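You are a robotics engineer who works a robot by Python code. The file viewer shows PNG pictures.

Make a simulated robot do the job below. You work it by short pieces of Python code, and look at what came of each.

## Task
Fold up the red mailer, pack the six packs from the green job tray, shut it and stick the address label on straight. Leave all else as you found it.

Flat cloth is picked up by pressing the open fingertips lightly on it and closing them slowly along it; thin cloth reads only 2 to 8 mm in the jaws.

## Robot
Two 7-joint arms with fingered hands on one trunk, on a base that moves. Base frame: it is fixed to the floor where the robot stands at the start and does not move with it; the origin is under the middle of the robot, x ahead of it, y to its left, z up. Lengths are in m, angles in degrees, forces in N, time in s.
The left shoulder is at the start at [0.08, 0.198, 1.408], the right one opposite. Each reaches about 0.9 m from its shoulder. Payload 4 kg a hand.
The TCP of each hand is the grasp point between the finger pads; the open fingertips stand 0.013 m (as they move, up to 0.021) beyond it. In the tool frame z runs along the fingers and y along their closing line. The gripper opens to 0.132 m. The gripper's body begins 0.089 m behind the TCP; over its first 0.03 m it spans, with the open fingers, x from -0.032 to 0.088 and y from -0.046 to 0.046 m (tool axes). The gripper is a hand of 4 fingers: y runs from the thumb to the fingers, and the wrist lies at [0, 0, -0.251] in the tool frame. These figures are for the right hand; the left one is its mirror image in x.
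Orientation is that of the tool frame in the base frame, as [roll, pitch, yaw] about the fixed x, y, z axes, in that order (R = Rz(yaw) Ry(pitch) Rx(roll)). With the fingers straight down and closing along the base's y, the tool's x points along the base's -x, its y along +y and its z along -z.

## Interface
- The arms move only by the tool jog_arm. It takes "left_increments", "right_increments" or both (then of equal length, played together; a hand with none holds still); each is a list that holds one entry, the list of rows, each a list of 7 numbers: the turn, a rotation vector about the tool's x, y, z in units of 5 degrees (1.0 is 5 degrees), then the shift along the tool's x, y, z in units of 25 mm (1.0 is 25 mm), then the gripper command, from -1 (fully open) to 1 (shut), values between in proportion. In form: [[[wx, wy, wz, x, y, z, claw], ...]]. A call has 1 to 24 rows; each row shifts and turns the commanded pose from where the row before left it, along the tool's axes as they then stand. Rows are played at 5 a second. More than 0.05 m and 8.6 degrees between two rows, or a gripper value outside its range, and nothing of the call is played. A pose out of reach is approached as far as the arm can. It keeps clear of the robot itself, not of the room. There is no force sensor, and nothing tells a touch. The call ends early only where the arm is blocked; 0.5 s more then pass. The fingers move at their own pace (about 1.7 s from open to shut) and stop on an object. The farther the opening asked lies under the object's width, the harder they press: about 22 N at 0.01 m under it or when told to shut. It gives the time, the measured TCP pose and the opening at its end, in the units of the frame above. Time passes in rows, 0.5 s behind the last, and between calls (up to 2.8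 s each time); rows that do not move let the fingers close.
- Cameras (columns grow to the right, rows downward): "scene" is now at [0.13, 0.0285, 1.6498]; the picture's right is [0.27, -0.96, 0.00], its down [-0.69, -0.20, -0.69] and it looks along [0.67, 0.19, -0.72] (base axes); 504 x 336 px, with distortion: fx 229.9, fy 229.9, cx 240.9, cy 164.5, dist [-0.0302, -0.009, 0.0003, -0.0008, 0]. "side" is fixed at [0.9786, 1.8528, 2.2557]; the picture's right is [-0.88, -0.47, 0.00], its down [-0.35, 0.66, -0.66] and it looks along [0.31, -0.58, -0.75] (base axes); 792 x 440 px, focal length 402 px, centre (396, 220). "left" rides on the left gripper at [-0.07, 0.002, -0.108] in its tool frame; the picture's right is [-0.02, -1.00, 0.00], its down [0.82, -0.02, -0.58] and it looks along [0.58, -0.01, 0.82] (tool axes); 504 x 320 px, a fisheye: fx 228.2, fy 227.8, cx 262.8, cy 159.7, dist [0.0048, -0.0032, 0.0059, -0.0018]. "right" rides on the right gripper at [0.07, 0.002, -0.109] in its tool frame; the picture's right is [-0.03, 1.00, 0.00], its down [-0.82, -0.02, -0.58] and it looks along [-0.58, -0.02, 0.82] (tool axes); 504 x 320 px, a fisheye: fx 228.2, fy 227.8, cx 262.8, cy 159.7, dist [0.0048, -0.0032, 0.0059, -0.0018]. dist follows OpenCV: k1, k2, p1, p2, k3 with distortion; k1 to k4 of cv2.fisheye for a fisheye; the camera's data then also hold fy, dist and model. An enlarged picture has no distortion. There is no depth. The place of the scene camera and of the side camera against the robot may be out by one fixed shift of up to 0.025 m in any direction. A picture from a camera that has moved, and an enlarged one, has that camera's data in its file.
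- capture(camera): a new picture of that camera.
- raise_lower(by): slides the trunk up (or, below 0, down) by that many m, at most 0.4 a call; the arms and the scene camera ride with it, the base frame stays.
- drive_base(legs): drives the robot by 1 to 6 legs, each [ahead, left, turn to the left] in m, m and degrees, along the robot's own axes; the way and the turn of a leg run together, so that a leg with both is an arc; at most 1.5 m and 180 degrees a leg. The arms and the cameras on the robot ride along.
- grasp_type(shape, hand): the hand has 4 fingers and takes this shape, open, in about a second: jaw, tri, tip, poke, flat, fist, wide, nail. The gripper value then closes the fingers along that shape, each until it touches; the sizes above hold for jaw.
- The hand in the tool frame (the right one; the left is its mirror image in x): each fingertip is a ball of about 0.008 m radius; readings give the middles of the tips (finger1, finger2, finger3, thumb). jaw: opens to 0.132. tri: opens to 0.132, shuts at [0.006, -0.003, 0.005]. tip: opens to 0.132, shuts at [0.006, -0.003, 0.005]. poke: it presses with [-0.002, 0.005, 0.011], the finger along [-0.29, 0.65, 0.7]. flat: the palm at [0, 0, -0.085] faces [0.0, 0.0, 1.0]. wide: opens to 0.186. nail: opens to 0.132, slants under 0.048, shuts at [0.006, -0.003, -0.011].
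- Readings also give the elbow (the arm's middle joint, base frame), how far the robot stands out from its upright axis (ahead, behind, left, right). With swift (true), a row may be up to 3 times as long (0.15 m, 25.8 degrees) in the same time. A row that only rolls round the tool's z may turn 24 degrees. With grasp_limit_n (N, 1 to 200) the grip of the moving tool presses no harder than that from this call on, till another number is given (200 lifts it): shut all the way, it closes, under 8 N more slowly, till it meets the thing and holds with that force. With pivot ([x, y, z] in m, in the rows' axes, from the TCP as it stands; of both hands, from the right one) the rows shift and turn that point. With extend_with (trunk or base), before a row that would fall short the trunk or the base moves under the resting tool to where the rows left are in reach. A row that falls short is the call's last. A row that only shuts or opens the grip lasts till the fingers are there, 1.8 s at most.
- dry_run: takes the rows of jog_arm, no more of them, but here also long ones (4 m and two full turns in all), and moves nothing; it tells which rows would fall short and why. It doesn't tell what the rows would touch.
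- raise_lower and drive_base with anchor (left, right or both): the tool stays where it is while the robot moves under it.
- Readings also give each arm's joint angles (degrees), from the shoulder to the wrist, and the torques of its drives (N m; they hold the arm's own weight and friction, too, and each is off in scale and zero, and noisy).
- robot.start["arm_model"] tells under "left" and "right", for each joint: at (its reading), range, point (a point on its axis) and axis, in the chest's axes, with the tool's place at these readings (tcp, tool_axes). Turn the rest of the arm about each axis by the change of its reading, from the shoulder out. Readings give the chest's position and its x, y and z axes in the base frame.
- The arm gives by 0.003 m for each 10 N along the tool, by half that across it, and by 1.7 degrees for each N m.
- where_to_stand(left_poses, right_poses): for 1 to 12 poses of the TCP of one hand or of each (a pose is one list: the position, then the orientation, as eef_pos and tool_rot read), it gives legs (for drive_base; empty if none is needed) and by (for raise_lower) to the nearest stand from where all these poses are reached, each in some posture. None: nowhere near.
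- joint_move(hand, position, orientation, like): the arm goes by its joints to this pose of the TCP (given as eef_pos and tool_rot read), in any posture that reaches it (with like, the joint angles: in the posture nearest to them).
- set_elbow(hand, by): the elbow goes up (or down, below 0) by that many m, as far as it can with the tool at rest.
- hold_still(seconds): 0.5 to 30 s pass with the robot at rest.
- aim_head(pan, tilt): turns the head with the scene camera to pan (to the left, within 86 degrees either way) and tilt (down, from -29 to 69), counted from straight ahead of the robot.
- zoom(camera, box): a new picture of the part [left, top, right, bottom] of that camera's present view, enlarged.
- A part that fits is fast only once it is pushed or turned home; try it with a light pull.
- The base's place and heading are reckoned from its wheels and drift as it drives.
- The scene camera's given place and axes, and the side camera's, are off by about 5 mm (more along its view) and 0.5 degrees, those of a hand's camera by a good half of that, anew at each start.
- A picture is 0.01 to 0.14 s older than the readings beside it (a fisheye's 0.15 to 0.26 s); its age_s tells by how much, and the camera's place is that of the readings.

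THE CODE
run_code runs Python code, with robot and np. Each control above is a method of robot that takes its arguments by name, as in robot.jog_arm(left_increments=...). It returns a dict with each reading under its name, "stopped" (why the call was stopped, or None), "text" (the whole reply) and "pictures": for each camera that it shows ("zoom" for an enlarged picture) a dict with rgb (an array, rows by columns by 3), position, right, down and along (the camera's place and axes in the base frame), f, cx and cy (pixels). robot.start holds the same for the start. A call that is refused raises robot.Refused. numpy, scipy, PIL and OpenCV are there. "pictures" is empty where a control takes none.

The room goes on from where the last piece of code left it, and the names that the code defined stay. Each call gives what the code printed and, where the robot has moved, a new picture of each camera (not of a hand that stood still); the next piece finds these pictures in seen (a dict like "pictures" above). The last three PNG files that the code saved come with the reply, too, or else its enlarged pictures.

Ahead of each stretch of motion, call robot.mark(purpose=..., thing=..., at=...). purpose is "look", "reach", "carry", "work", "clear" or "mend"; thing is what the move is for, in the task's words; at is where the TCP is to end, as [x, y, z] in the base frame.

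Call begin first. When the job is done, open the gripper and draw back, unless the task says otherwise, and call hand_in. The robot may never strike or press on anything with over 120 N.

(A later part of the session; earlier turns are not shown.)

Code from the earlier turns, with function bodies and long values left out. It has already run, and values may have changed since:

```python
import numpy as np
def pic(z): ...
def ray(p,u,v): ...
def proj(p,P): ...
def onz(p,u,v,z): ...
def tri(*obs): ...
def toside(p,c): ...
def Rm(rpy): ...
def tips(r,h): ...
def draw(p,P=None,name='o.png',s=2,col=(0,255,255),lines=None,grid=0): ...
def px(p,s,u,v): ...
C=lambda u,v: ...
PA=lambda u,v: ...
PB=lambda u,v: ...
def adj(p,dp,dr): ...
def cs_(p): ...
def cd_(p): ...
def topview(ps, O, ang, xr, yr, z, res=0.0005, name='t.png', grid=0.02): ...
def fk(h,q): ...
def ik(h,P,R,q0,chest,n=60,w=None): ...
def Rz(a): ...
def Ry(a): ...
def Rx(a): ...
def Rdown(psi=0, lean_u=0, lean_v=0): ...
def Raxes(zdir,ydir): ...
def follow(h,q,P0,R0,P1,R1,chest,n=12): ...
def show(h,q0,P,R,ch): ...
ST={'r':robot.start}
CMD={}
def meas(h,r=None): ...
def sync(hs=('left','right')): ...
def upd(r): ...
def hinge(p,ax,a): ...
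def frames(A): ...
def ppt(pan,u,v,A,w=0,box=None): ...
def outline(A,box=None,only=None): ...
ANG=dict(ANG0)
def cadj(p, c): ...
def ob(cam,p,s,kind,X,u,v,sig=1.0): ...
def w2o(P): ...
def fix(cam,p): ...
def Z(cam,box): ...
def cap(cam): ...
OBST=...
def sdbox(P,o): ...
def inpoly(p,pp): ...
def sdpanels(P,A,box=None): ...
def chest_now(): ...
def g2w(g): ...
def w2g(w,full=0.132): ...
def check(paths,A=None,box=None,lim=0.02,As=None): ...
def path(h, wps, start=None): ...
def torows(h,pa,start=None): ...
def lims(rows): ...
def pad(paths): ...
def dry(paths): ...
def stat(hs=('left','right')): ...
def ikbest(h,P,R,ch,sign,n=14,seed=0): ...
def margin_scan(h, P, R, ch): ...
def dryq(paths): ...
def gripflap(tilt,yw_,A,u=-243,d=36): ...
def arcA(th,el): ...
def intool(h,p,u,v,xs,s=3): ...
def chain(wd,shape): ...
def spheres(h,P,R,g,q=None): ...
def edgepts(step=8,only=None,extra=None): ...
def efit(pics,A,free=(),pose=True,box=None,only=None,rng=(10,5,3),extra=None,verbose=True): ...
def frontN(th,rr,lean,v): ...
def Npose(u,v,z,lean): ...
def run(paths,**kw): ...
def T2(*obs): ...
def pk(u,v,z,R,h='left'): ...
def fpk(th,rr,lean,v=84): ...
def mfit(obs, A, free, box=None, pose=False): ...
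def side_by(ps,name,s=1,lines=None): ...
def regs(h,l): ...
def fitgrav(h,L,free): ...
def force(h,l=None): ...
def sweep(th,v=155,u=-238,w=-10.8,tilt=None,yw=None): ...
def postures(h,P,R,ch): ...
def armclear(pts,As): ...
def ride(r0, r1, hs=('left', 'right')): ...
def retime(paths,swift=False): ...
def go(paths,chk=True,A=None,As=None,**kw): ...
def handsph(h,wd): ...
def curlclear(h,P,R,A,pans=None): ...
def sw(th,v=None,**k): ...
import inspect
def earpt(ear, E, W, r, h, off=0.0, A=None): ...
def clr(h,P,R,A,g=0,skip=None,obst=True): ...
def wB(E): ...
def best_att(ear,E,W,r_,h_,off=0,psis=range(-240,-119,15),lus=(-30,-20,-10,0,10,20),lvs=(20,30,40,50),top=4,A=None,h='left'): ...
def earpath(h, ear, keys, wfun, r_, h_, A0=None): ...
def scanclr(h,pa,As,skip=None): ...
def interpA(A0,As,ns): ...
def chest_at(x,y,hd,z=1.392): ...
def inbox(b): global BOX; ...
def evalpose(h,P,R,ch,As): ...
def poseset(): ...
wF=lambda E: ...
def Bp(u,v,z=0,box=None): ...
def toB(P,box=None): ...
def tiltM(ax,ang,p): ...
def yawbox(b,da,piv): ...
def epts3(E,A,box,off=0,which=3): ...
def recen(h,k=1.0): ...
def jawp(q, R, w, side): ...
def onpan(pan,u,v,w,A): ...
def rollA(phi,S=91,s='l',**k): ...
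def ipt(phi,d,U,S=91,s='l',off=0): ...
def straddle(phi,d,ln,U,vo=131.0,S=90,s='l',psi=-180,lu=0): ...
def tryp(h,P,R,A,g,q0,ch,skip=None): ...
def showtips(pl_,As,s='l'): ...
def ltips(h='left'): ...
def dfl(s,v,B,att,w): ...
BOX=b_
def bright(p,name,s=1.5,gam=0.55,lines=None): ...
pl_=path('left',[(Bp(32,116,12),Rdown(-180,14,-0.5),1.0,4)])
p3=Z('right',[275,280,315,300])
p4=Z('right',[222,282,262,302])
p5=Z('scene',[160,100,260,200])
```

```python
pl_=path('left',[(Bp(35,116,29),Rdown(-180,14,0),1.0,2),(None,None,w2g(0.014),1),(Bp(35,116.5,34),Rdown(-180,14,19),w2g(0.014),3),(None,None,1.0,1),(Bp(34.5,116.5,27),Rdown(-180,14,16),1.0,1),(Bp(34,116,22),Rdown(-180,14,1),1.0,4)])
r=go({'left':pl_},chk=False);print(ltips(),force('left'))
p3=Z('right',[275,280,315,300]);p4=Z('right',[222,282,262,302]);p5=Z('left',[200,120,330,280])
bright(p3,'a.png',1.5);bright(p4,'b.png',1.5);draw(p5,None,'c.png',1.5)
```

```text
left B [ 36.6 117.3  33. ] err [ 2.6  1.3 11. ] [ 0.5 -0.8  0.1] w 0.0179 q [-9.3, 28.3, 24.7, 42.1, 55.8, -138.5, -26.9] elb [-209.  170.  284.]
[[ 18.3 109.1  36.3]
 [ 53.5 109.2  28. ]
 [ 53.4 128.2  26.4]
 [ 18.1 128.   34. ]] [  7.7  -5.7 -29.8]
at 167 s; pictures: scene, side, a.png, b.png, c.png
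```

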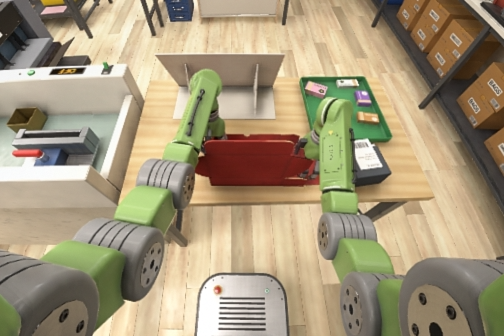

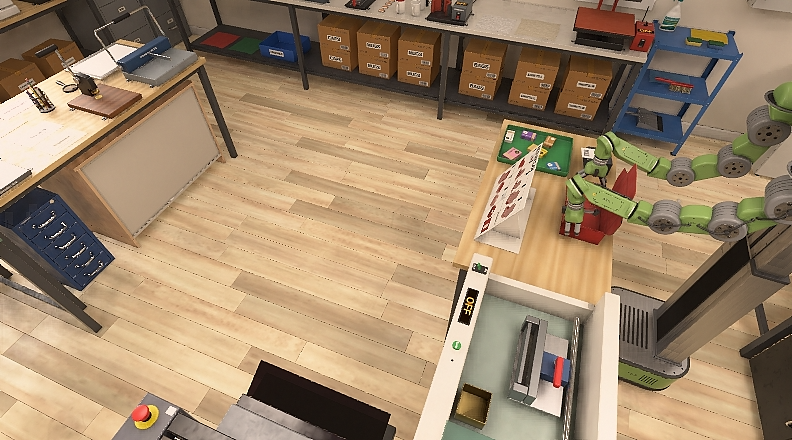

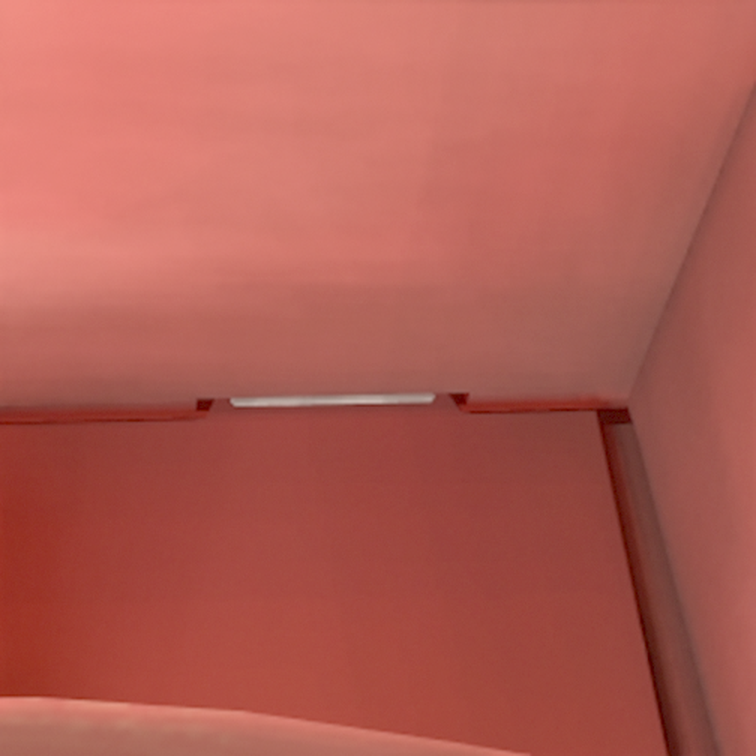

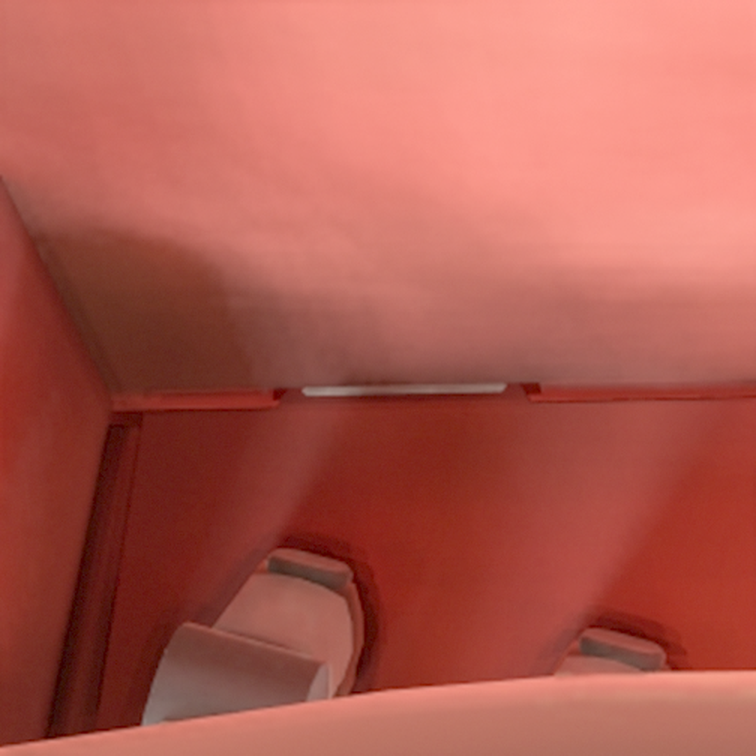

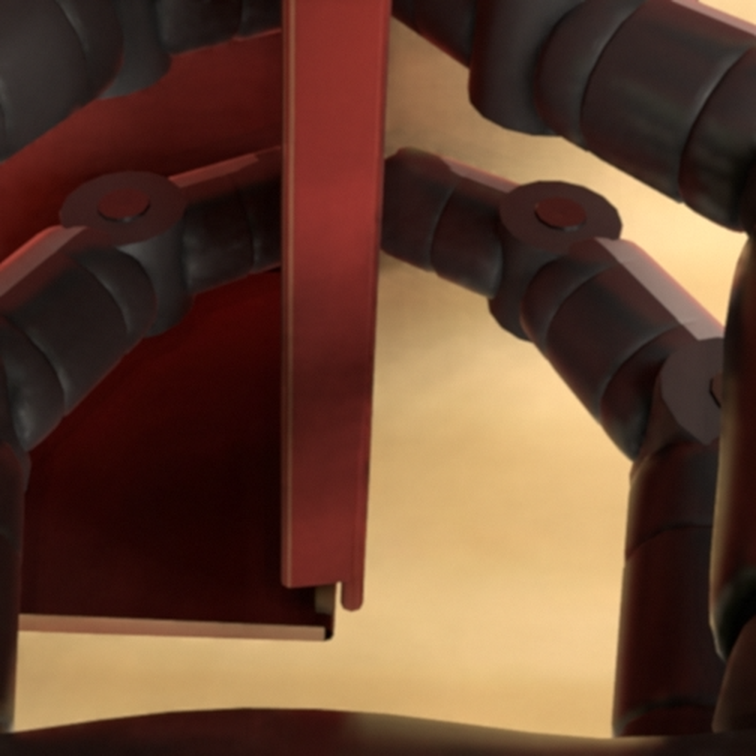

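```python
pl_=path('left',[(Bp(36,117,33),Rdown(-180,14,3),1.0,2),(Bp(36,117,36),None,w2g(0.026),2)])
r=go({'left':pl_},chk=False);print(ltips(),force('left'))
p3=Z('right',[275,280,315,300]);p4=Z('right',[222,282,262,302]);p5=Z('left',[200,120,330,280])
bright(p3,'a.png',1.5);bright(p4,'b.png',1.5);draw(p5,None,'c.png',1.5)
```

```text
left B [ 36.5 115.9  34.7] err [ 0.5 -1.1 -1.3] [ 0.5 -0.5 -0.3] w 0.0243 q [-8.4, 26.5, 27.1, 42.5, 58.7, -139.9, -26.3] elb [-212.  174.  283.]
[[ 18.2 103.5  37.4]
 [ 54.4 103.5  29.7]
 [ 53.9 130.7  28. ]
 [ 18.4 130.6  35.1]] [ 1.1  0.  -1.3]
at 169 s; pictures: scene, left, side, a.png, b.png, c.png
```

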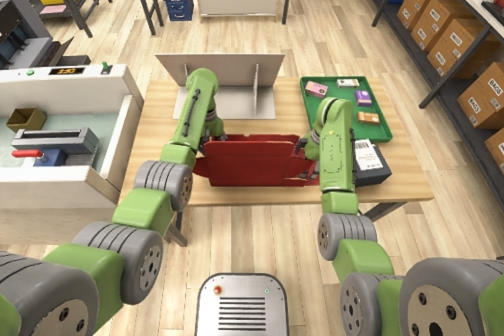

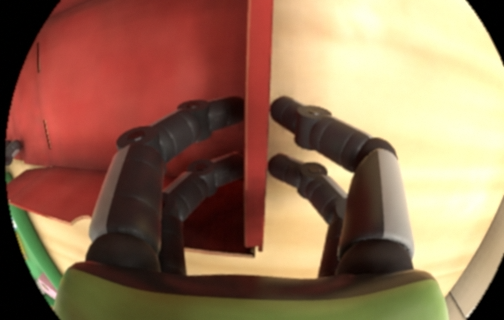

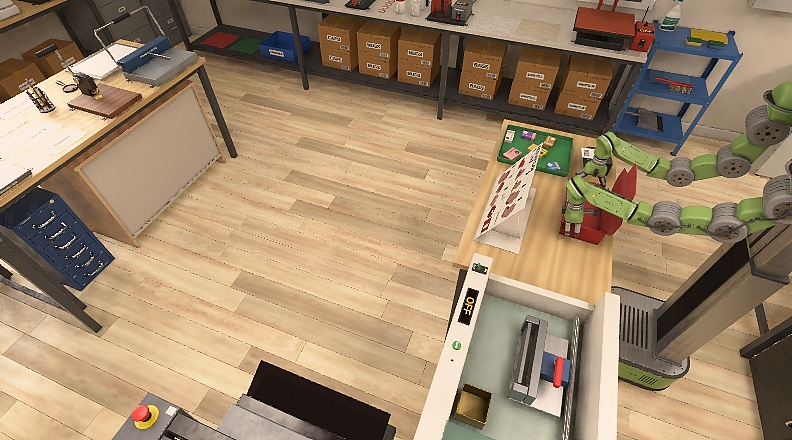

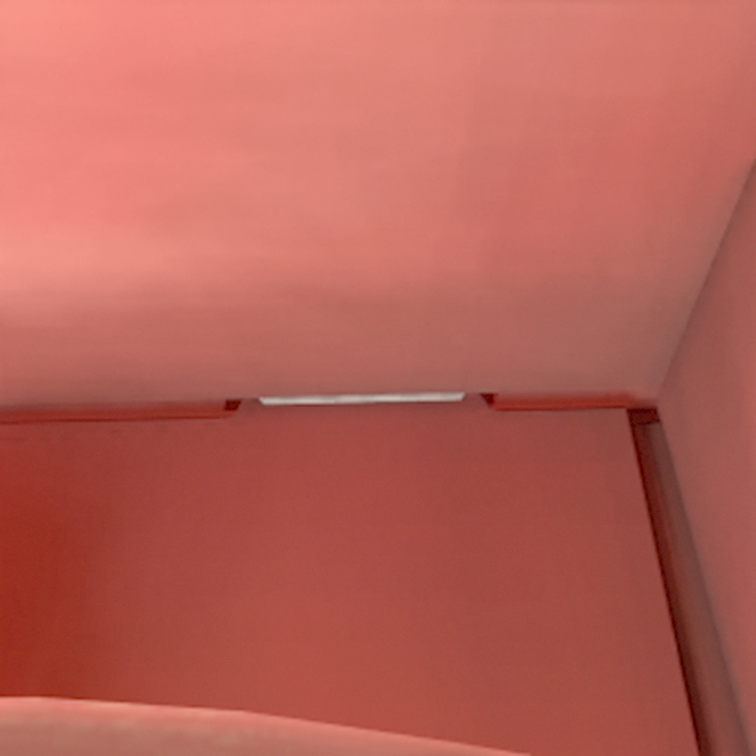

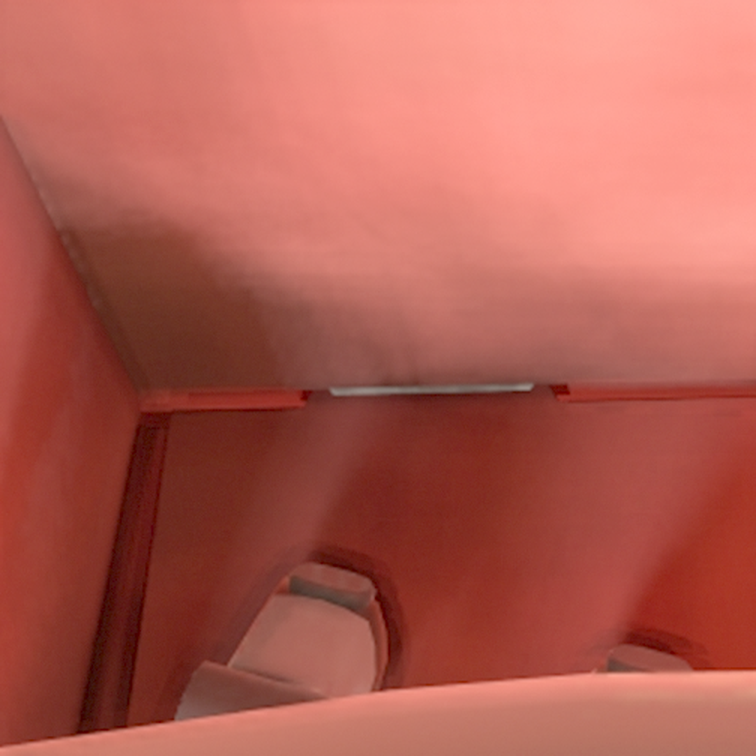

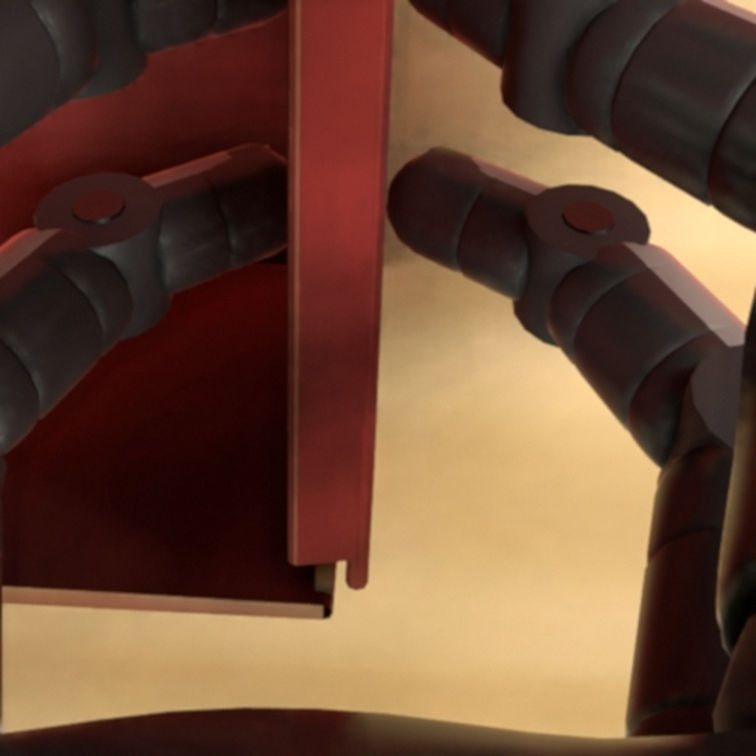

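```python
pl_=path('left',[(Bp(34,117,44),Rdown(-180,13,4),w2g(0.042),2)])
r=go({'left':pl_},chk=False);print(ltips(),force('left'))
p3=Z('right',[275,280,315,300]);p4=Z('right',[222,282,262,302]);p5=Z('left',[200,120,330,280])
bright(p3,'a.png',1.5);bright(p4,'b.png',1.5);draw(p5,None,'c.png',1.5)
```

```text
left B [ 34.1 115.7  43. ] err [ 0.1 -1.3 -1. ] [ 0.4 -0.4  0.1] w 0.0407 q [-8.0, 24.0, 30.0, 43.7, 60.7, -141.3, -24.9] elb [-212.  175.  280.]
[[ 15.8  87.   43.7]
 [ 51.4  87.2  36.2]
 [ 50.  143.2  32.9]
 [ 14.1 144.2  40.3]] [ 0.6 -0.1 -1.3]
at 170 s; pictures: scene, left, side, a.png, b.png, c.png
```

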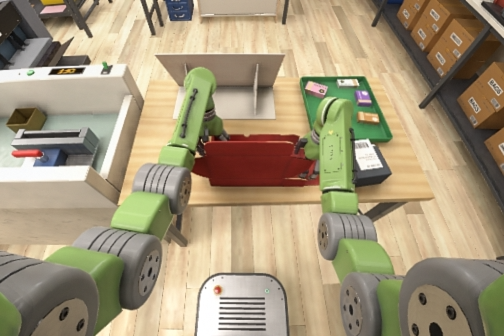

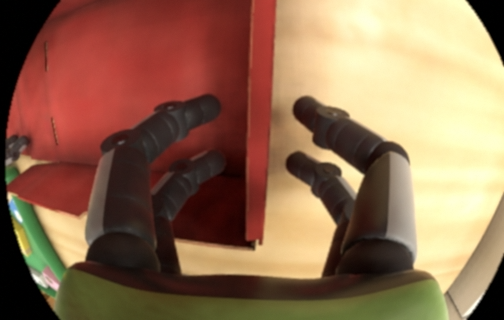

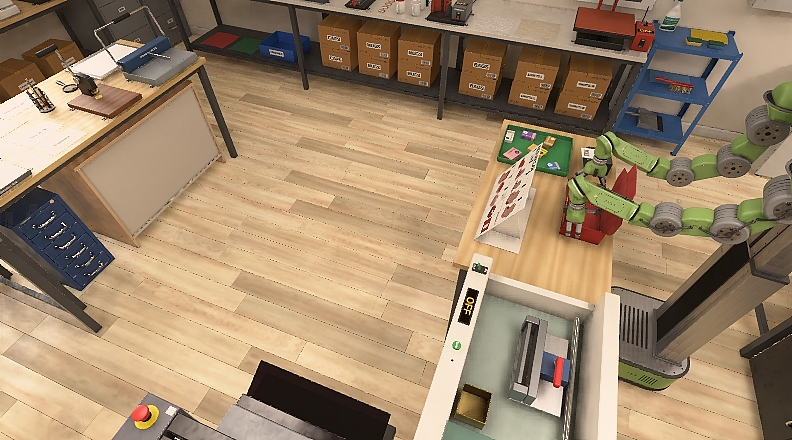

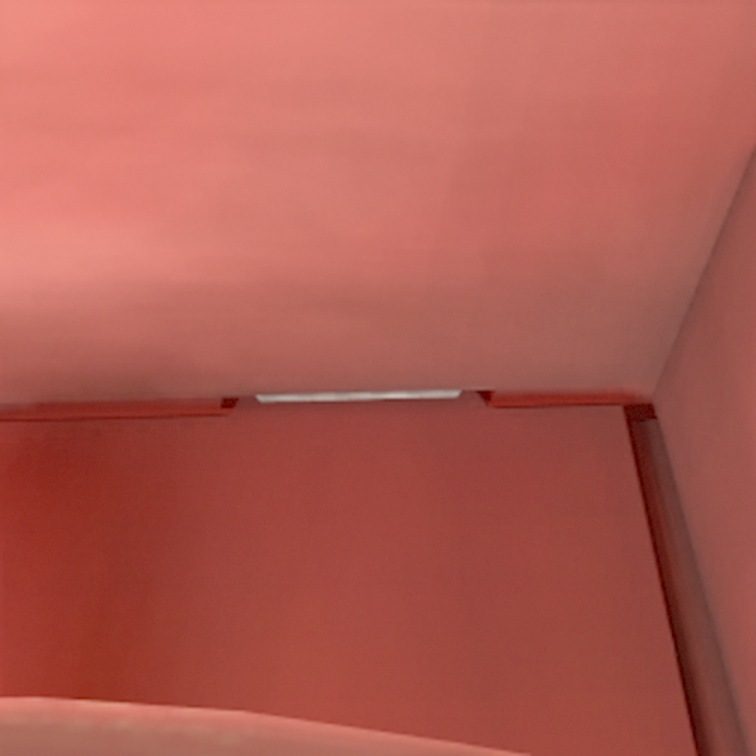

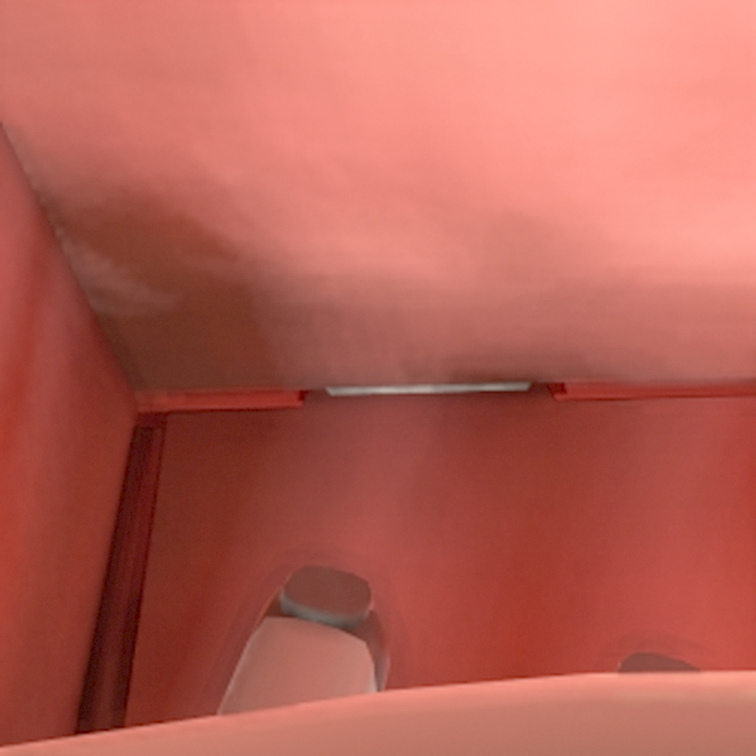

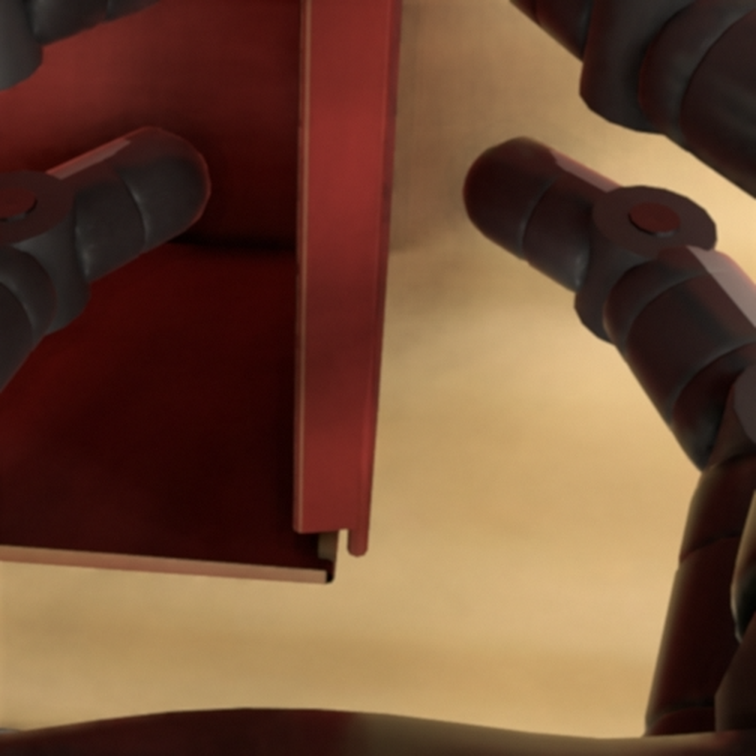

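```python
ANG.update(Sl=90,R1l=72,R2l=108,BEl=90,FEl=90);recen('left')
Rl=Rdown(-180,1,8)
Pt=jawp((20,116,84),Rl,0,1)[0];print(np.round(toB(Pt),1))
pl_=path('left',[(Bp(27,120,92),Rdown(-180,5,7),w2g(0.03),3),(Pt+[0,0,0.012],Rl,w2g(0.0),3),(Pt+[0,0,0.002],Rl,1.0,2),(Pt-[0,0,0.012],Rl,1.0,3)])
robot.mark(purpose='work',thing='red mailer: press the top of the left wall down',at=[float(x) for x in Pt])
r=go({'left':pl_});print(ltips(),force('left'))
p3=Z('right',[275,280,315,300]);p4=Z('right',[222,282,262,302]);p5=Z('left',[200,70,330,230])
bright(p3,'a.png',1.5);bright(p4,'b.png',1.5);draw(p5,None,'c.png',1.5)
```

```text
[ 20.1 124.6  87.8]
11 rows; left/tip/Il -8@10, left/tip/Rl -8@10, left/tip/FEl -8@10, left/tip/Sl -5@10, left/arm/T 19@0 {'left': array([  -6.,    7.,   42.,   61.,   64., -142.,  -26.])}
left B [ 19.4 123.2  85.4] err [-0.6 -1.5  9.6] [-0.2 -1.4 -0.1] w 0.0 q [-5.9, 5.1, 44.5, 61.5, 64.1, -142.0, -25.5] elb [-274.  190.  256.]
[[  1.6 115.1  82.2]
 [ 38.2 116.9  81.9]
 [ 36.5 127.8  81. ]
 [  1.5 126.3  79.8]] [ -1.7   3.9 -16.4]
at 173 s; pictures: scene, left, side, a.png, b.png, c.png
```

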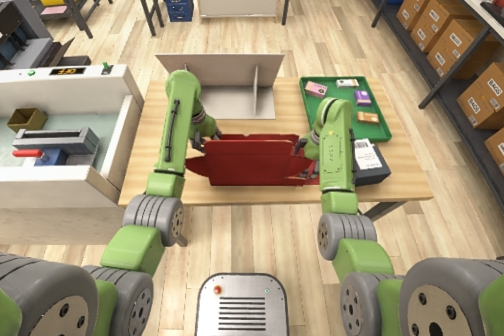

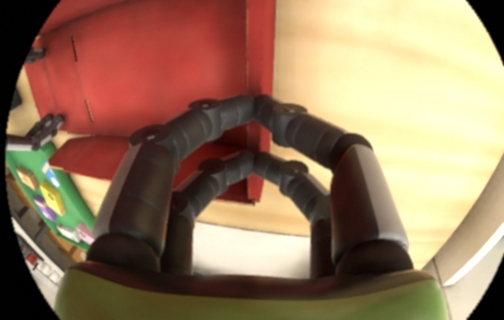

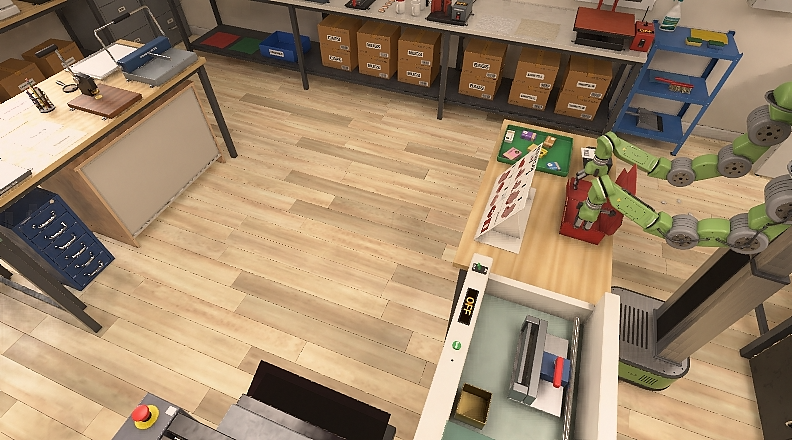

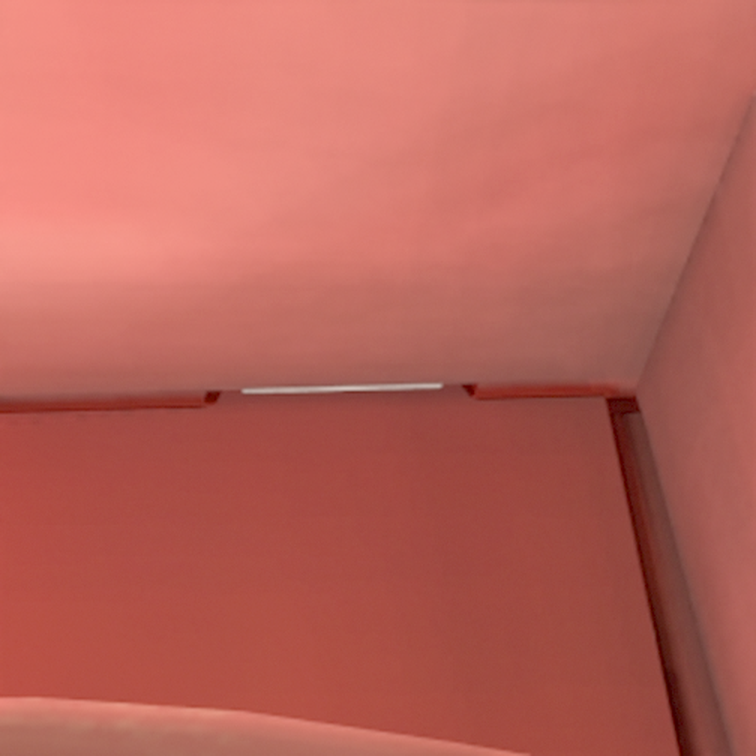

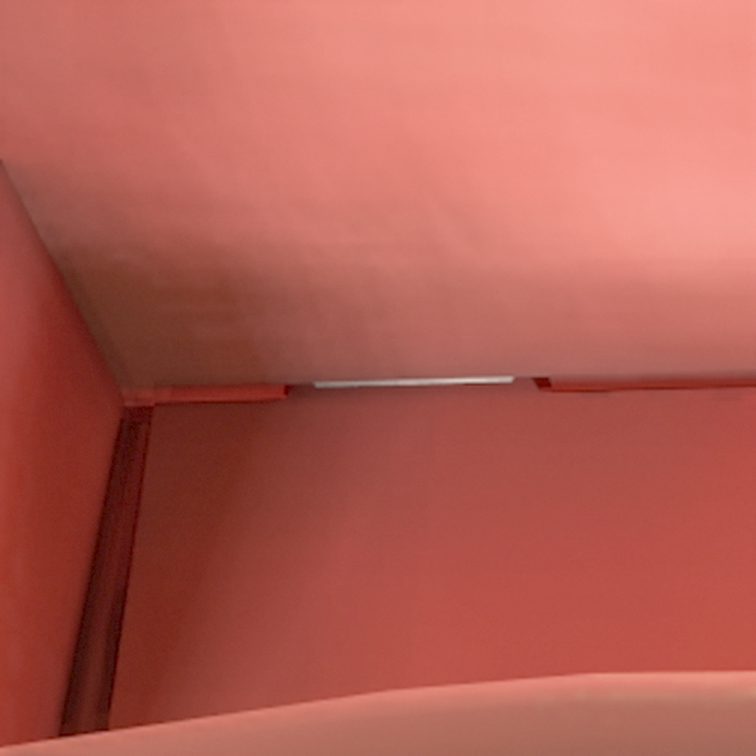

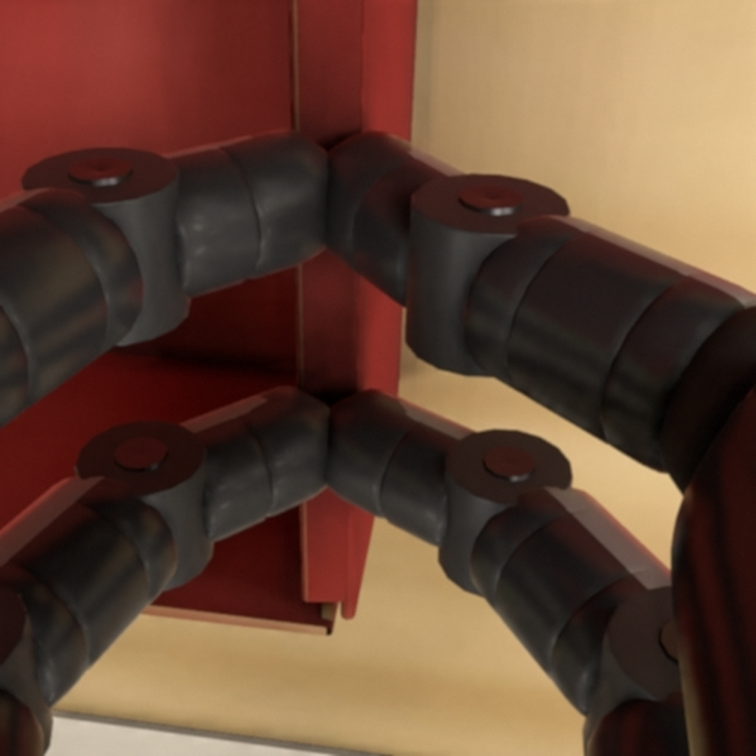

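```python
pl_=path('left',[(Pt+Rz(BOX['a'])@np.array([1,-3,-23])/1000,Rdown(-180,2,6),1.0,3)])
r=go({'left':pl_},chk=False);print(ltips(),force('left'))
p3=Z('right',[275,280,315,300]);p4=Z('right',[222,282,262,302]);p5=Z('left',[200,70,330,230])
bright(p3,'a.png',1.5);bright(p4,'b.png',1.5);draw(p5,None,'c.png',1.5)
```

```text
left B [ 22.5 120.8  84.6] err [ 1.4 -0.9 19.8] [-0.  -2.2 -0. ] w 0.0 q [-7.2, 6.8, 43.4, 60.4, 61.6, -141.6, -25.3] elb [-269.  186.  258.]
[[  4.7 112.8  81.2]
 [ 41.3 114.7  80.8]
 [ 40.3 124.6  81.5]
 [  4.5 123.3  80.9]] [  0.6  -0.1 -38.4]
at 174 s; pictures: scene, left, side, a.png, b.png, c.png
```

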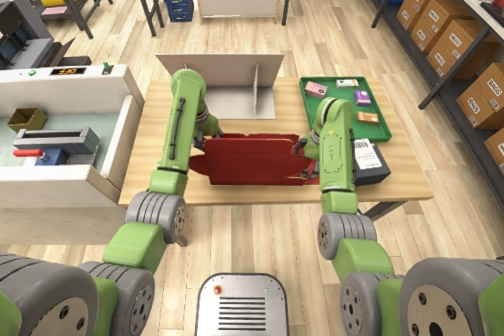

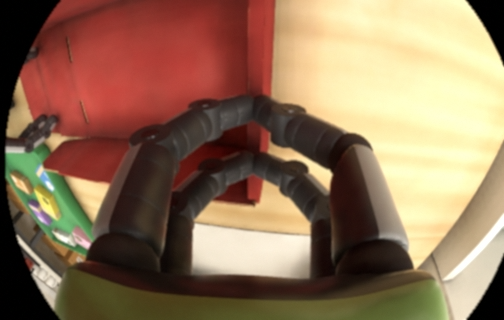

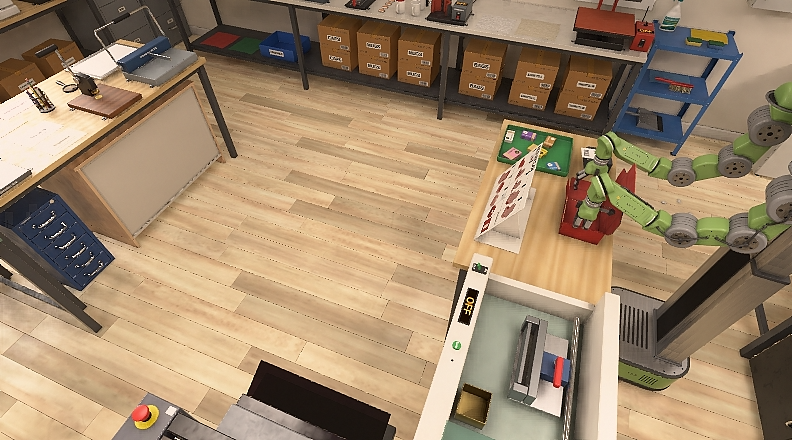

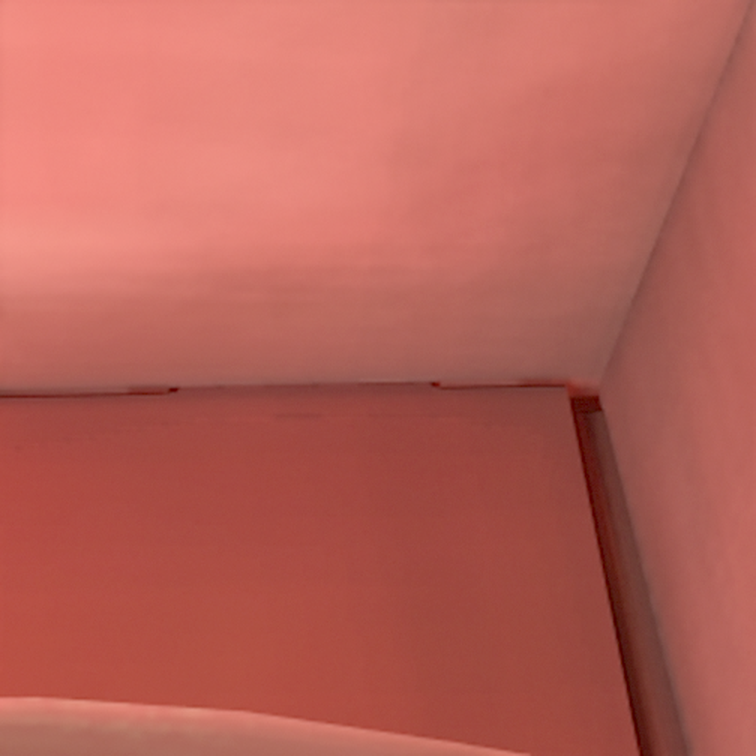

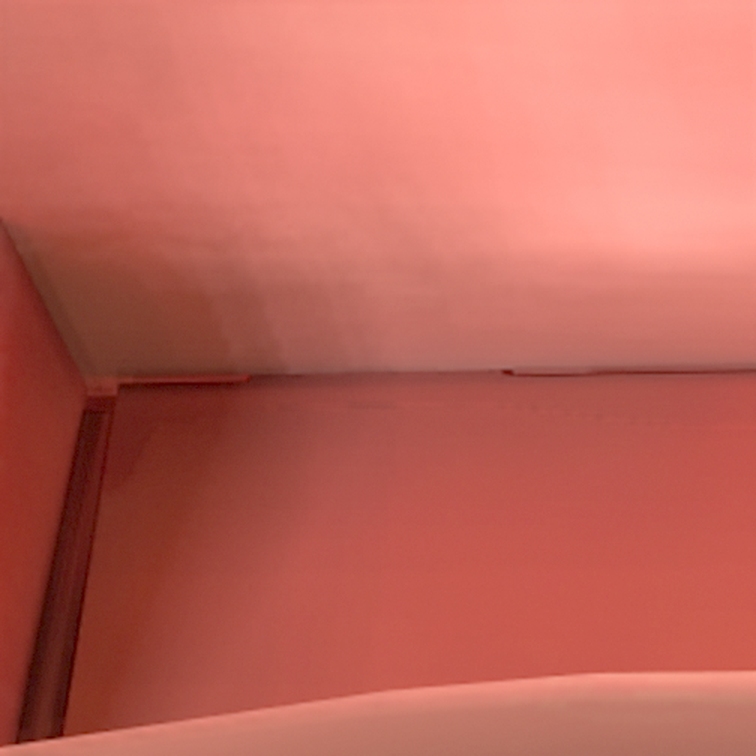

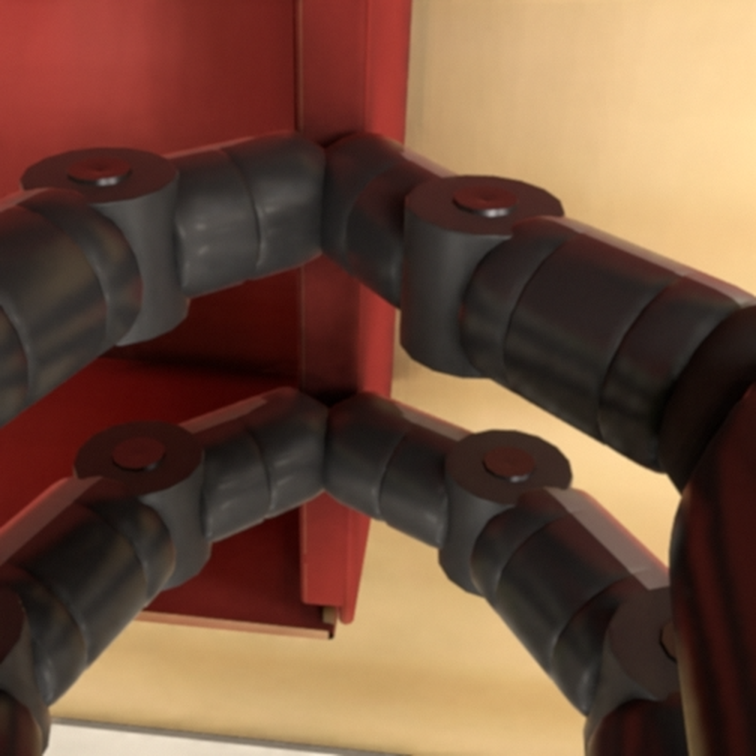

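```python
ANG.update(Sl=90,R1l=88,R2l=92)
pics=[Z('side',[530,130,700,270]),Z('scene',[150,70,330,220]),cap('right'),cap('left')]
A_,b_=efit(pics,ANG,['F','B','L','FEr','BEr'],rng=(8,5,3));BOX=b_;ANG.update(A_);print(BOX)
ch=chest_now();q0=np.array(ST['r']['right_joint angles'])
S0=handsph('right',0.0);tipidx=np.where(S0[:,2]>0)[0];print(S0[tipidx])
def jawcontact(ear,E,r_,h_,att,ti,off=0,A=None,h='right'):
    q,A=earpt(ear,E,(A or ANG)[ear[0]],r_,h_,off,A);R=Rdown(*att);P=Bp(*q)-R@S0[ti,:3]
    X=P+S0[:,:3]@R.T;D=sdpanels(X,A);out={}
    for k,d in D.items():
        d=(d-S0[:,3])*1000
        if k==ear:
            d=d.copy();d[ti]=99;d[ti+1]+=6
            for t in tipidx:
                if t!=ti:d[t]+=9;d[t+1]+=4
        out[k]=d.min()
    for k,o in OBST.items():out[k]=(sdbox(X,o)-S0[:,3]).min()*1000
    k=min(out,key=out.get);return out[k],k,P,R,A
def search(ear,E,r_,h_,off,psis,lus,lvs,A=None,top=6):
    res=[]
    for psi in psis:
        for lu in lus:
            for lv in lvs:
                for ti in tipidx:
                    c,k,P,R,A2=jawcontact(ear,E,r_,h_,(psi,lu,lv),ti,off,A);res.append((round(c),k,psi,lu,lv,int(ti),P,R,A2))
    res.sort(key=lambda t:-t[0]);o=[]
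    for x in res[:40]:
        q,e,a,pts=ik('right',x[6],x[7],q0,ch,80)
        if e<0.001 and q[1]>-44:o.append(x[:6]+(round(armclear([pts[2],pts[3],pts[4],pts[5]],[x[8]])*1000),))
        if len(o)>=top:break
    return o
for E,off in((0,8),(0,0),(45,0),(90,0),(125,0),(160,0)):
    print('B',E,search('BEr',E,60,48,off,range(0,181,30),(-20,-10,0,10,20),(-20,-10)))
```

```text
pose [1.02 1.89 0.1 ] {'F': 83.8, 'B': 87.6, 'L': -4.1, 'FEr': -6.9, 'BEr': -2.1} n [99, 77, 25, 38] med 0.55
{'O': array([0.7979, 0.4255, 0.8821]), 'a': 5.322625108413441}
[[ 0.018   0.008   0.005   0.0085]
 [ 0.018  -0.008   0.005   0.0085]
 [-0.018   0.008   0.005   0.0085]
 [-0.018  -0.008   0.005   0.0085]]
B 0 [(15, 'BEr', 0, -20, -20, 16, 105), (15, 'BEr', 0, -20, -10, 24, 89), (15, 'BEr', 180, -20, -20, 8, 105), (14, 'BEr', 0, -20, -20, 24, 100), (14, 'BEr', 0, -20, -10, 16, 92), (14, 'BEr', 180, -20, -20, 0, 100)]
B 0 [(7, 'BEr', 0, -20, -20, 16, 100), (7, 'BEr', 0, -20, -20, 24, 95), (7, 'BEr', 0, -20, -10, 24, 83), (7, 'BEr', 180, -20, -20, 0, 95), (7, 'BEr', 180, -20, -20, 8, 100), (6, 'BEr', 0, -20, -10, 16, 87)]
B 45 [(6, 'BEr', 150, 20, -20, 16, 44), (5, 'Dr', 30, -10, -20, 0, 57), (5, 'BEr', 120, 10, -10, 16, 35), (5, 'BEr', 120, 20, -20, 16, 45), (5, 'BEr', 120, 20, -10, 16, 34), (5, 'BEr', 150, 10, -10, 16, 34)]
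B 90 [(8, 'BEr', 90, 20, -20, 0, 21), (8, 'BEr', 90, 20, -20, 8, 31), (8, 'BEr', 90, 20, -20, 16, 27), (8, 'BEr', 90, 20, -20, 24, 29), (7, 'BEr', 90, 10, -20, 0, 21), (7, 'BEr', 90, 10, -20, 8, 24)]
B 125 [(9, 'BEr', 150, 20, -20, 24, 18), (8, 'BEr', 120, 20, -20, 0, 15), (8, 'BEr', 120, 20, -20, 16, 14), (7, 'BEr', 120, 20, -20, 8, 18), (7, 'BEr', 120, 20, -20, 24, 15), (7, 'BEr', 120, 20, -10, 0, -9)]
B 160 [(9, 'BEr', 180, 20, -20, 24, 8), (8, 'Dr', 0, 20, -20, 0, -5), (8, 'BEr', 0, 20, -10, 0, -10), (8, 'BEr', 180, 20, -10, 24, -10), (6, 'BEr', 0, 20, -20, 8, -6), (6, 'BEr', 30, 20, -20, 0, -6)]
at 174 s; pictures: 465_zoom.png, 466_zoom.png
```

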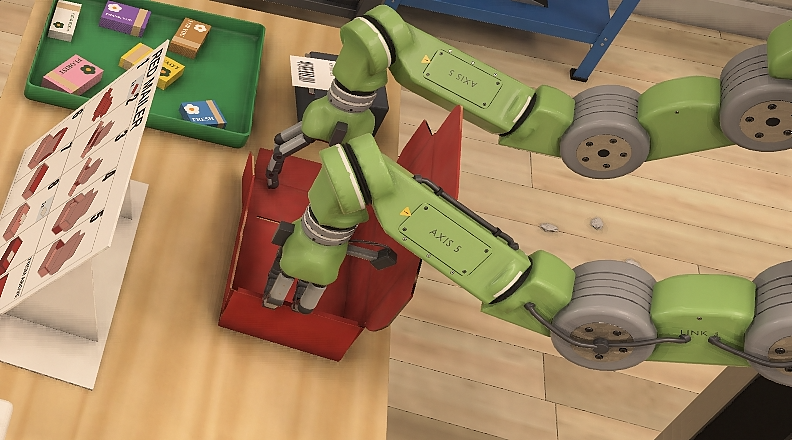

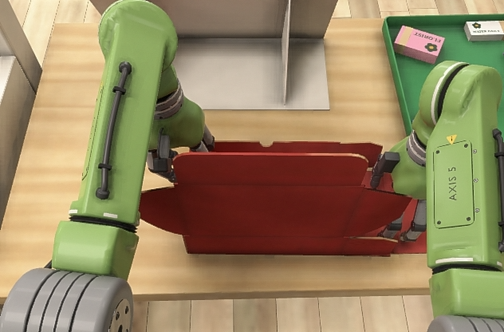

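```python
def table(ear,E,r_,h_,off,psis,lus,lv,tis=(16,24),A=None):
    print(ear,E,off)
    for lu in lus:
        row=[]
        for psi in psis:
            best=max((jawcontact(ear,E,r_,h_,(psi,lu,lv),ti,off,A)+(ti,) for ti in tis),key=lambda t:t[0])
            q,e,a,pts=ik('right',best[2],best[3],q0,ch,60);ac=armclear([pts[2],pts[3],pts[4],pts[5]],[best[4]])*1000
            row.append('%3d%-3s/%d/%3d%s'%(best[0],best[1],best[5],ac,'!' if e>0.001 or q[1]<-44 else ' '))
        print('%4d'%lu,' '.join(row))
for E,off in((0,8),(0,0),(30,0),(60,0),(100,0),(130,0),(158,0)):
    table('BEr',E,62,48,off,(60,90,120,150,180),(-10,0,10,20),-20)
```

```text
BEr 0 8
 -10   5BEr/24/ 93    4BEr/24/ 93    4BEr/24/ 92    6Dr /24/ 89    3Dr /24/ 84 
   0   2BEr/24/ 85    0BEr/24/ 88    1BEr/24/ 85    3BEr/24/ 81    3Dr /24/ 76 
  10   0BEr/24/ 77    0BEr/16/ 70   -2BEr/24/ 73    0BEr/24/ 70    1Dr /24/ 65 
  20  -3BEr/16/ 69    0BEr/16/ 64   -1BEr/16/ 59   -3BEr/24/ 62    0BEr/24/ 57 
BEr 0 0
 -10   2BEr/16/ 91    4BEr/16/ 89    1BEr/16/ 85    1BEr/24/ 87    4BEr/24/ 83 
   0   3BEr/16/ 83    5BEr/16/ 80    3BEr/16/ 75   -1BEr/24/ 79    0Dr /24/ 74 
  10   2BEr/16/ 73    5BEr/16/ 68    4BEr/16/ 63   -1BEr/16/ 59   -1BEr/24/ 63 
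  20   1BEr/16/ 69    4BEr/16/ 63    3BEr/16/ 57    0BEr/16/ 52   -3BEr/16/ 50 
BEr 30 0
 -10   5BEr/24/ 80    3BEr/24/ 83    2BEr/16/ 75    1BEr/24/ 78    3BEr/24/ 74 
   0   2Dr /24/ 71    2BEr/16/ 68    4BEr/16/ 64    1BEr/16/ 60    1BEr/24/ 63 
  10   1BEr/16/ 62    2BEr/16/ 59    5BEr/16/ 55    3BEr/16/ 51    0BEr/24/ 55 
  20   2BEr/16/ 60    2BEr/16/ 58    5BEr/16/ 50    4BEr/16/ 48   -1BEr/16/ 46 
BEr 60 0
 -10   5Dr /16/ 61    5Dr /24/ 62    4BEr/24/ 61    2BEr/24/ 58    1BEr/24/ 55 
   0   6BEr/16/ 52    5BEr/24/ 54    3BEr/24/ 53    2BEr/16/ 44    1BEr/24/ 47 
  10   6BEr/24/ 45    3BEr/24/ 47    2BEr/24/ 46    3BEr/16/ 39    1BEr/24/ 43 
  20   4BEr/16/ 47    1BEr/24/ 49    1BEr/16/ 40    4BEr/16/ 39    2BEr/16/ 39 
BEr 100 0
 -10   0BEr/16/ 35    4BEr/16/ 33    6Dr /24/ 35    3BEr/24/ 33    2BEr/16/ 32 
   0   1BEr/16/ 27    4BEr/16/ 26    7BEr/24/ 29    4BEr/24/ 28    2BEr/16/ 26 
  10   2BEr/16/ 22    6BEr/16/ 22    7BEr/24/ 25    5BEr/24/ 25    3BEr/24/ 24 
  20   4BEr/16/ 28    7BEr/16/ 22    7BEr/24/ 26    5BEr/24/ 27    4BEr/24/ 28 
BEr 130 0
 -10  -7Dr /16/ 26   -3BEr/16/ 26    1BEr/16/ 24    3BEr/24/ 27    1BEr/16/ 19 
   0  -2BEr/16/ 19   -1BEr/16/ 17    3BEr/16/ 17    6BEr/24/ 19    2BEr/24/ 19 
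  10   0BEr/16/ 11    1BEr/16/ 11    5BEr/16/ 12    8BEr/24/ 14    5BEr/24/ 16 
  20   4BEr/16/ 16    4BEr/16/ 10    7BEr/16/ 12    9BEr/24/ 15    7BEr/24/ 17 
BEr 158 0
 -10 -21Dr /16/ 14  -17L  /16/ 16  -10Dr /16/ 14   -7L  /16/  8  -13Dr /24/ 12 
   0 -10Dr /16/ 17   -6BEr/16/ 15   -3BEr/16/ 15    0BEr/16/ 10    3BEr/16/  2 
  10 -10BEr/16/  7   -2BEr/16/  7    0BEr/16/  7    3BEr/16/  8    6BEr/24/ 10 
  20  -7BEr/16/  9    1BEr/16/  3    2BEr/16/  2    6BEr/16/  4    9BEr/24/  7
at 174 s; pictures: none, as the robot has not moved
```

```python
def touchpose(pan,uv,A,R,anchor,h='right',w=0.0,off=0.0,sign=-1):
    # anchor: tool point (m) set over panel point uv, backed off along the normal till the hand just touches
    S=handsph(h,w);n=Rz(BOX['a'])@frames(A)[pan][:3,2]*sign;P0=Bp(*onpan(pan,*uv,-1.3,A))-R@np.array(anchor)
    t=0.05
    for i in range(60):
        d=(sdpanels(P0+n*t+S[:,:3]@R.T,A)[pan]-S[:,3]).min();t-=d*0.9
        if abs(d)<1e-4:break
    return P0+n*(t+off/1000),R
def earuv(ear,r_,h_): return ((80+h_)*(1 if ear[0]=='F' else -1),(117.5+r_)*(1 if ear[2]=='l' else -1))
def others(h,pa,As,skip):
    out=[]
    for i,(P,R,g) in enumerate(pa):
        c=clr(h,P,R,As[min(i,len(As)-1)],g);c={k:v for k,v in c.items() if k not in skip};k=min(c,key=c.get);out.append('%d:%s%.0f'%(i,k,c[k]))
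    print(' '.join(out))
recen('right',0);G=1.0
kb=[(-2,(95,-8,-20),10,3),(-2,(95,-7,-20),0,1),(28,(108,2,-20),0,2),(60,(120,8,-20),0,2),(95,(135,12,-20),0,2),(128,(153,16,-20),0,2),(159,(176,20,-20),0,3)]
wb=[];Ab=[]
for E,att,off,n in kb:
    A=dict(ANG,BEr=E);Ab.append(A);wb.append((*touchpose('BEr',earuv('BEr',60,48),A,Rdown(*att),(-0.018,0,0.005),off=off),G,n));print(E,np.round(toB(wb[-1][0])))
w0=[(Bp(-5,-212,60),Rdown(90,-2,-10),w2g(0.04),3),(Bp(-60,-228,84),Rdown(92,-6,-17),w2g(0.0),3),(Bp(-112,-222,70),Rdown(94,-8,-20),G,2)]
pa=path('right',w0+wb);As=interpA(ANG,[ANG]*3+Ab,[w[3] for w in w0+wb])
scanclr('right',pa[:12],[ANG]);others('right',pa,As,['BEr']);check({'right':pa},As=As);print(dryq(retime({'right':pa})),len(retime({'right':pa})['right']))
```

```text
-2 [-114. -195.   44.]
-2 [-104. -195.   45.]
28 [ -67. -198.   46.]
60 [ -30. -180.   47.]
95 [  -9. -140.   47.]
128 [ -11. -100.   47.]
159 [-32. -68.  46.]
0:Ir12 1:BEr27 2:BEr37 3:Dr39 4:BEr35 5:BEr29 6:BEr21 7:BEr21 8:BEr15 9:BEr11 10:BEr8 11:BEr-0
0:Ir12 1:Ir29 2:Dr40 3:Dr39 4:Dr38 5:Dr41 6:Dr38 7:Dr35 8:Dr32 9:Dr23 10:Dr18 11:Dr20 12:Dr13 13:Dr20 14:Ir27 15:Rr27 16:Sr27 17:Sr27 18:Sr26 19:base25 20:base25 21:base24 22:B20
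23 rows; left/tip/Il -6@0, left/tip/FEl -3@0, left/tip/Sl -3@0, left/tip/Rl -2@0, right/tip/BEr -2@18, right/fing/BEr 0@12, left/tip/BEl 3@0, left/fing/Rl 4@0, left/fing/Il 4@0, left/fing/FEl 8@0, right/arm/Dr 8@22, right/body/Dr 13@12, right/arm/T 16@22, right/arm/L 18@22, left/arm/T 19@0 {'right': array([  -4.,   11.,   43.,   41.,  143.,  148., -132.])}
every row is in reach 24
at 174 s; pictures: scene, side
```

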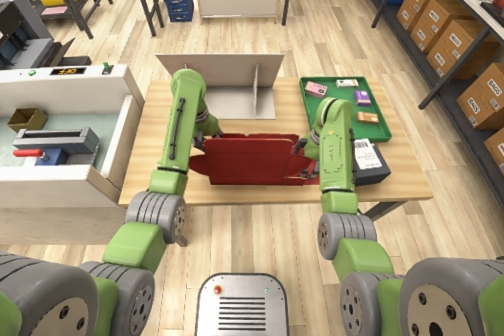

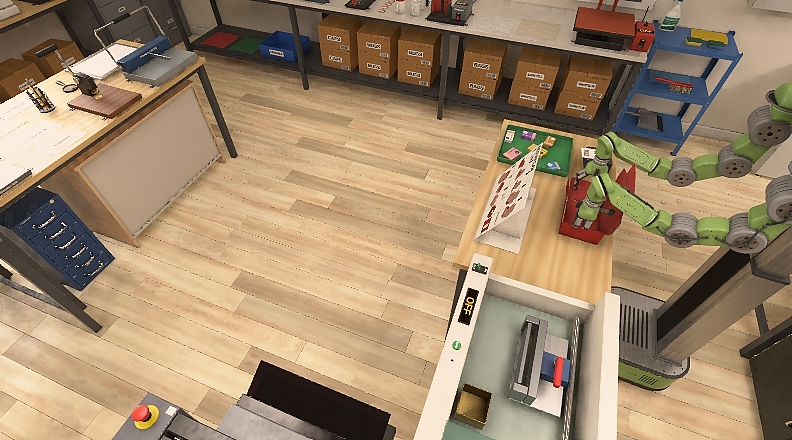

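```python
pl_=path('left',[(CMD['left'][0]+[0,0,0.005],None,None,2)])
robot.mark(purpose='work',thing='red mailer: right back ear',at=[float(x) for x in pa[-1][0]])
r=go({'left':pl_,'right':pa},chk=False);print(force('left'))
pics=[Z('side',[530,130,700,270]),Z('scene',[150,70,330,220]),cap('right'),cap('left')]
A_,b_=efit(pics,dict(ANG,BEr=158),['F','B','L'],rng=(10,6,3))
for i,n in((0,'a'),(2,'b'),(3,'c')):draw(pics[i],None,n+'.png',2 if i>1 else 1.5,lines=outline(A_,b_,only=['base','F','B','BEr','FEr','Sr','Ir','Il']))
```

```text
left B [ 25.8 118.9  83.2] err [ 5.6 -0.8 13.4] [ 0.1 -2.1 -0.1] w 0.0 q [-7.1, 6.6, 43.8, 60.4, 61.8, -142.0, -25.1] elb [-270.  185.  258.]
right B [-30.9 -67.   48.3] err [1.3 1.2 2.2] [ 0.4 -0.4 -0.2] w 0.0 q [-4.3, 9.2, 45.5, 41.6, 143.3, 148.1, -132.6] elb [-261. -178.  273.]
[ -2.7   0.1 -32.7]
pose [ 2.73  6.   -0.04] {'F': 84.0, 'B': 89.3, 'L': -6.3} n [98, 49, 28, 49] med 0.77
at 180 s; pictures: scene, right, side, a.png, b.png, c.png
```

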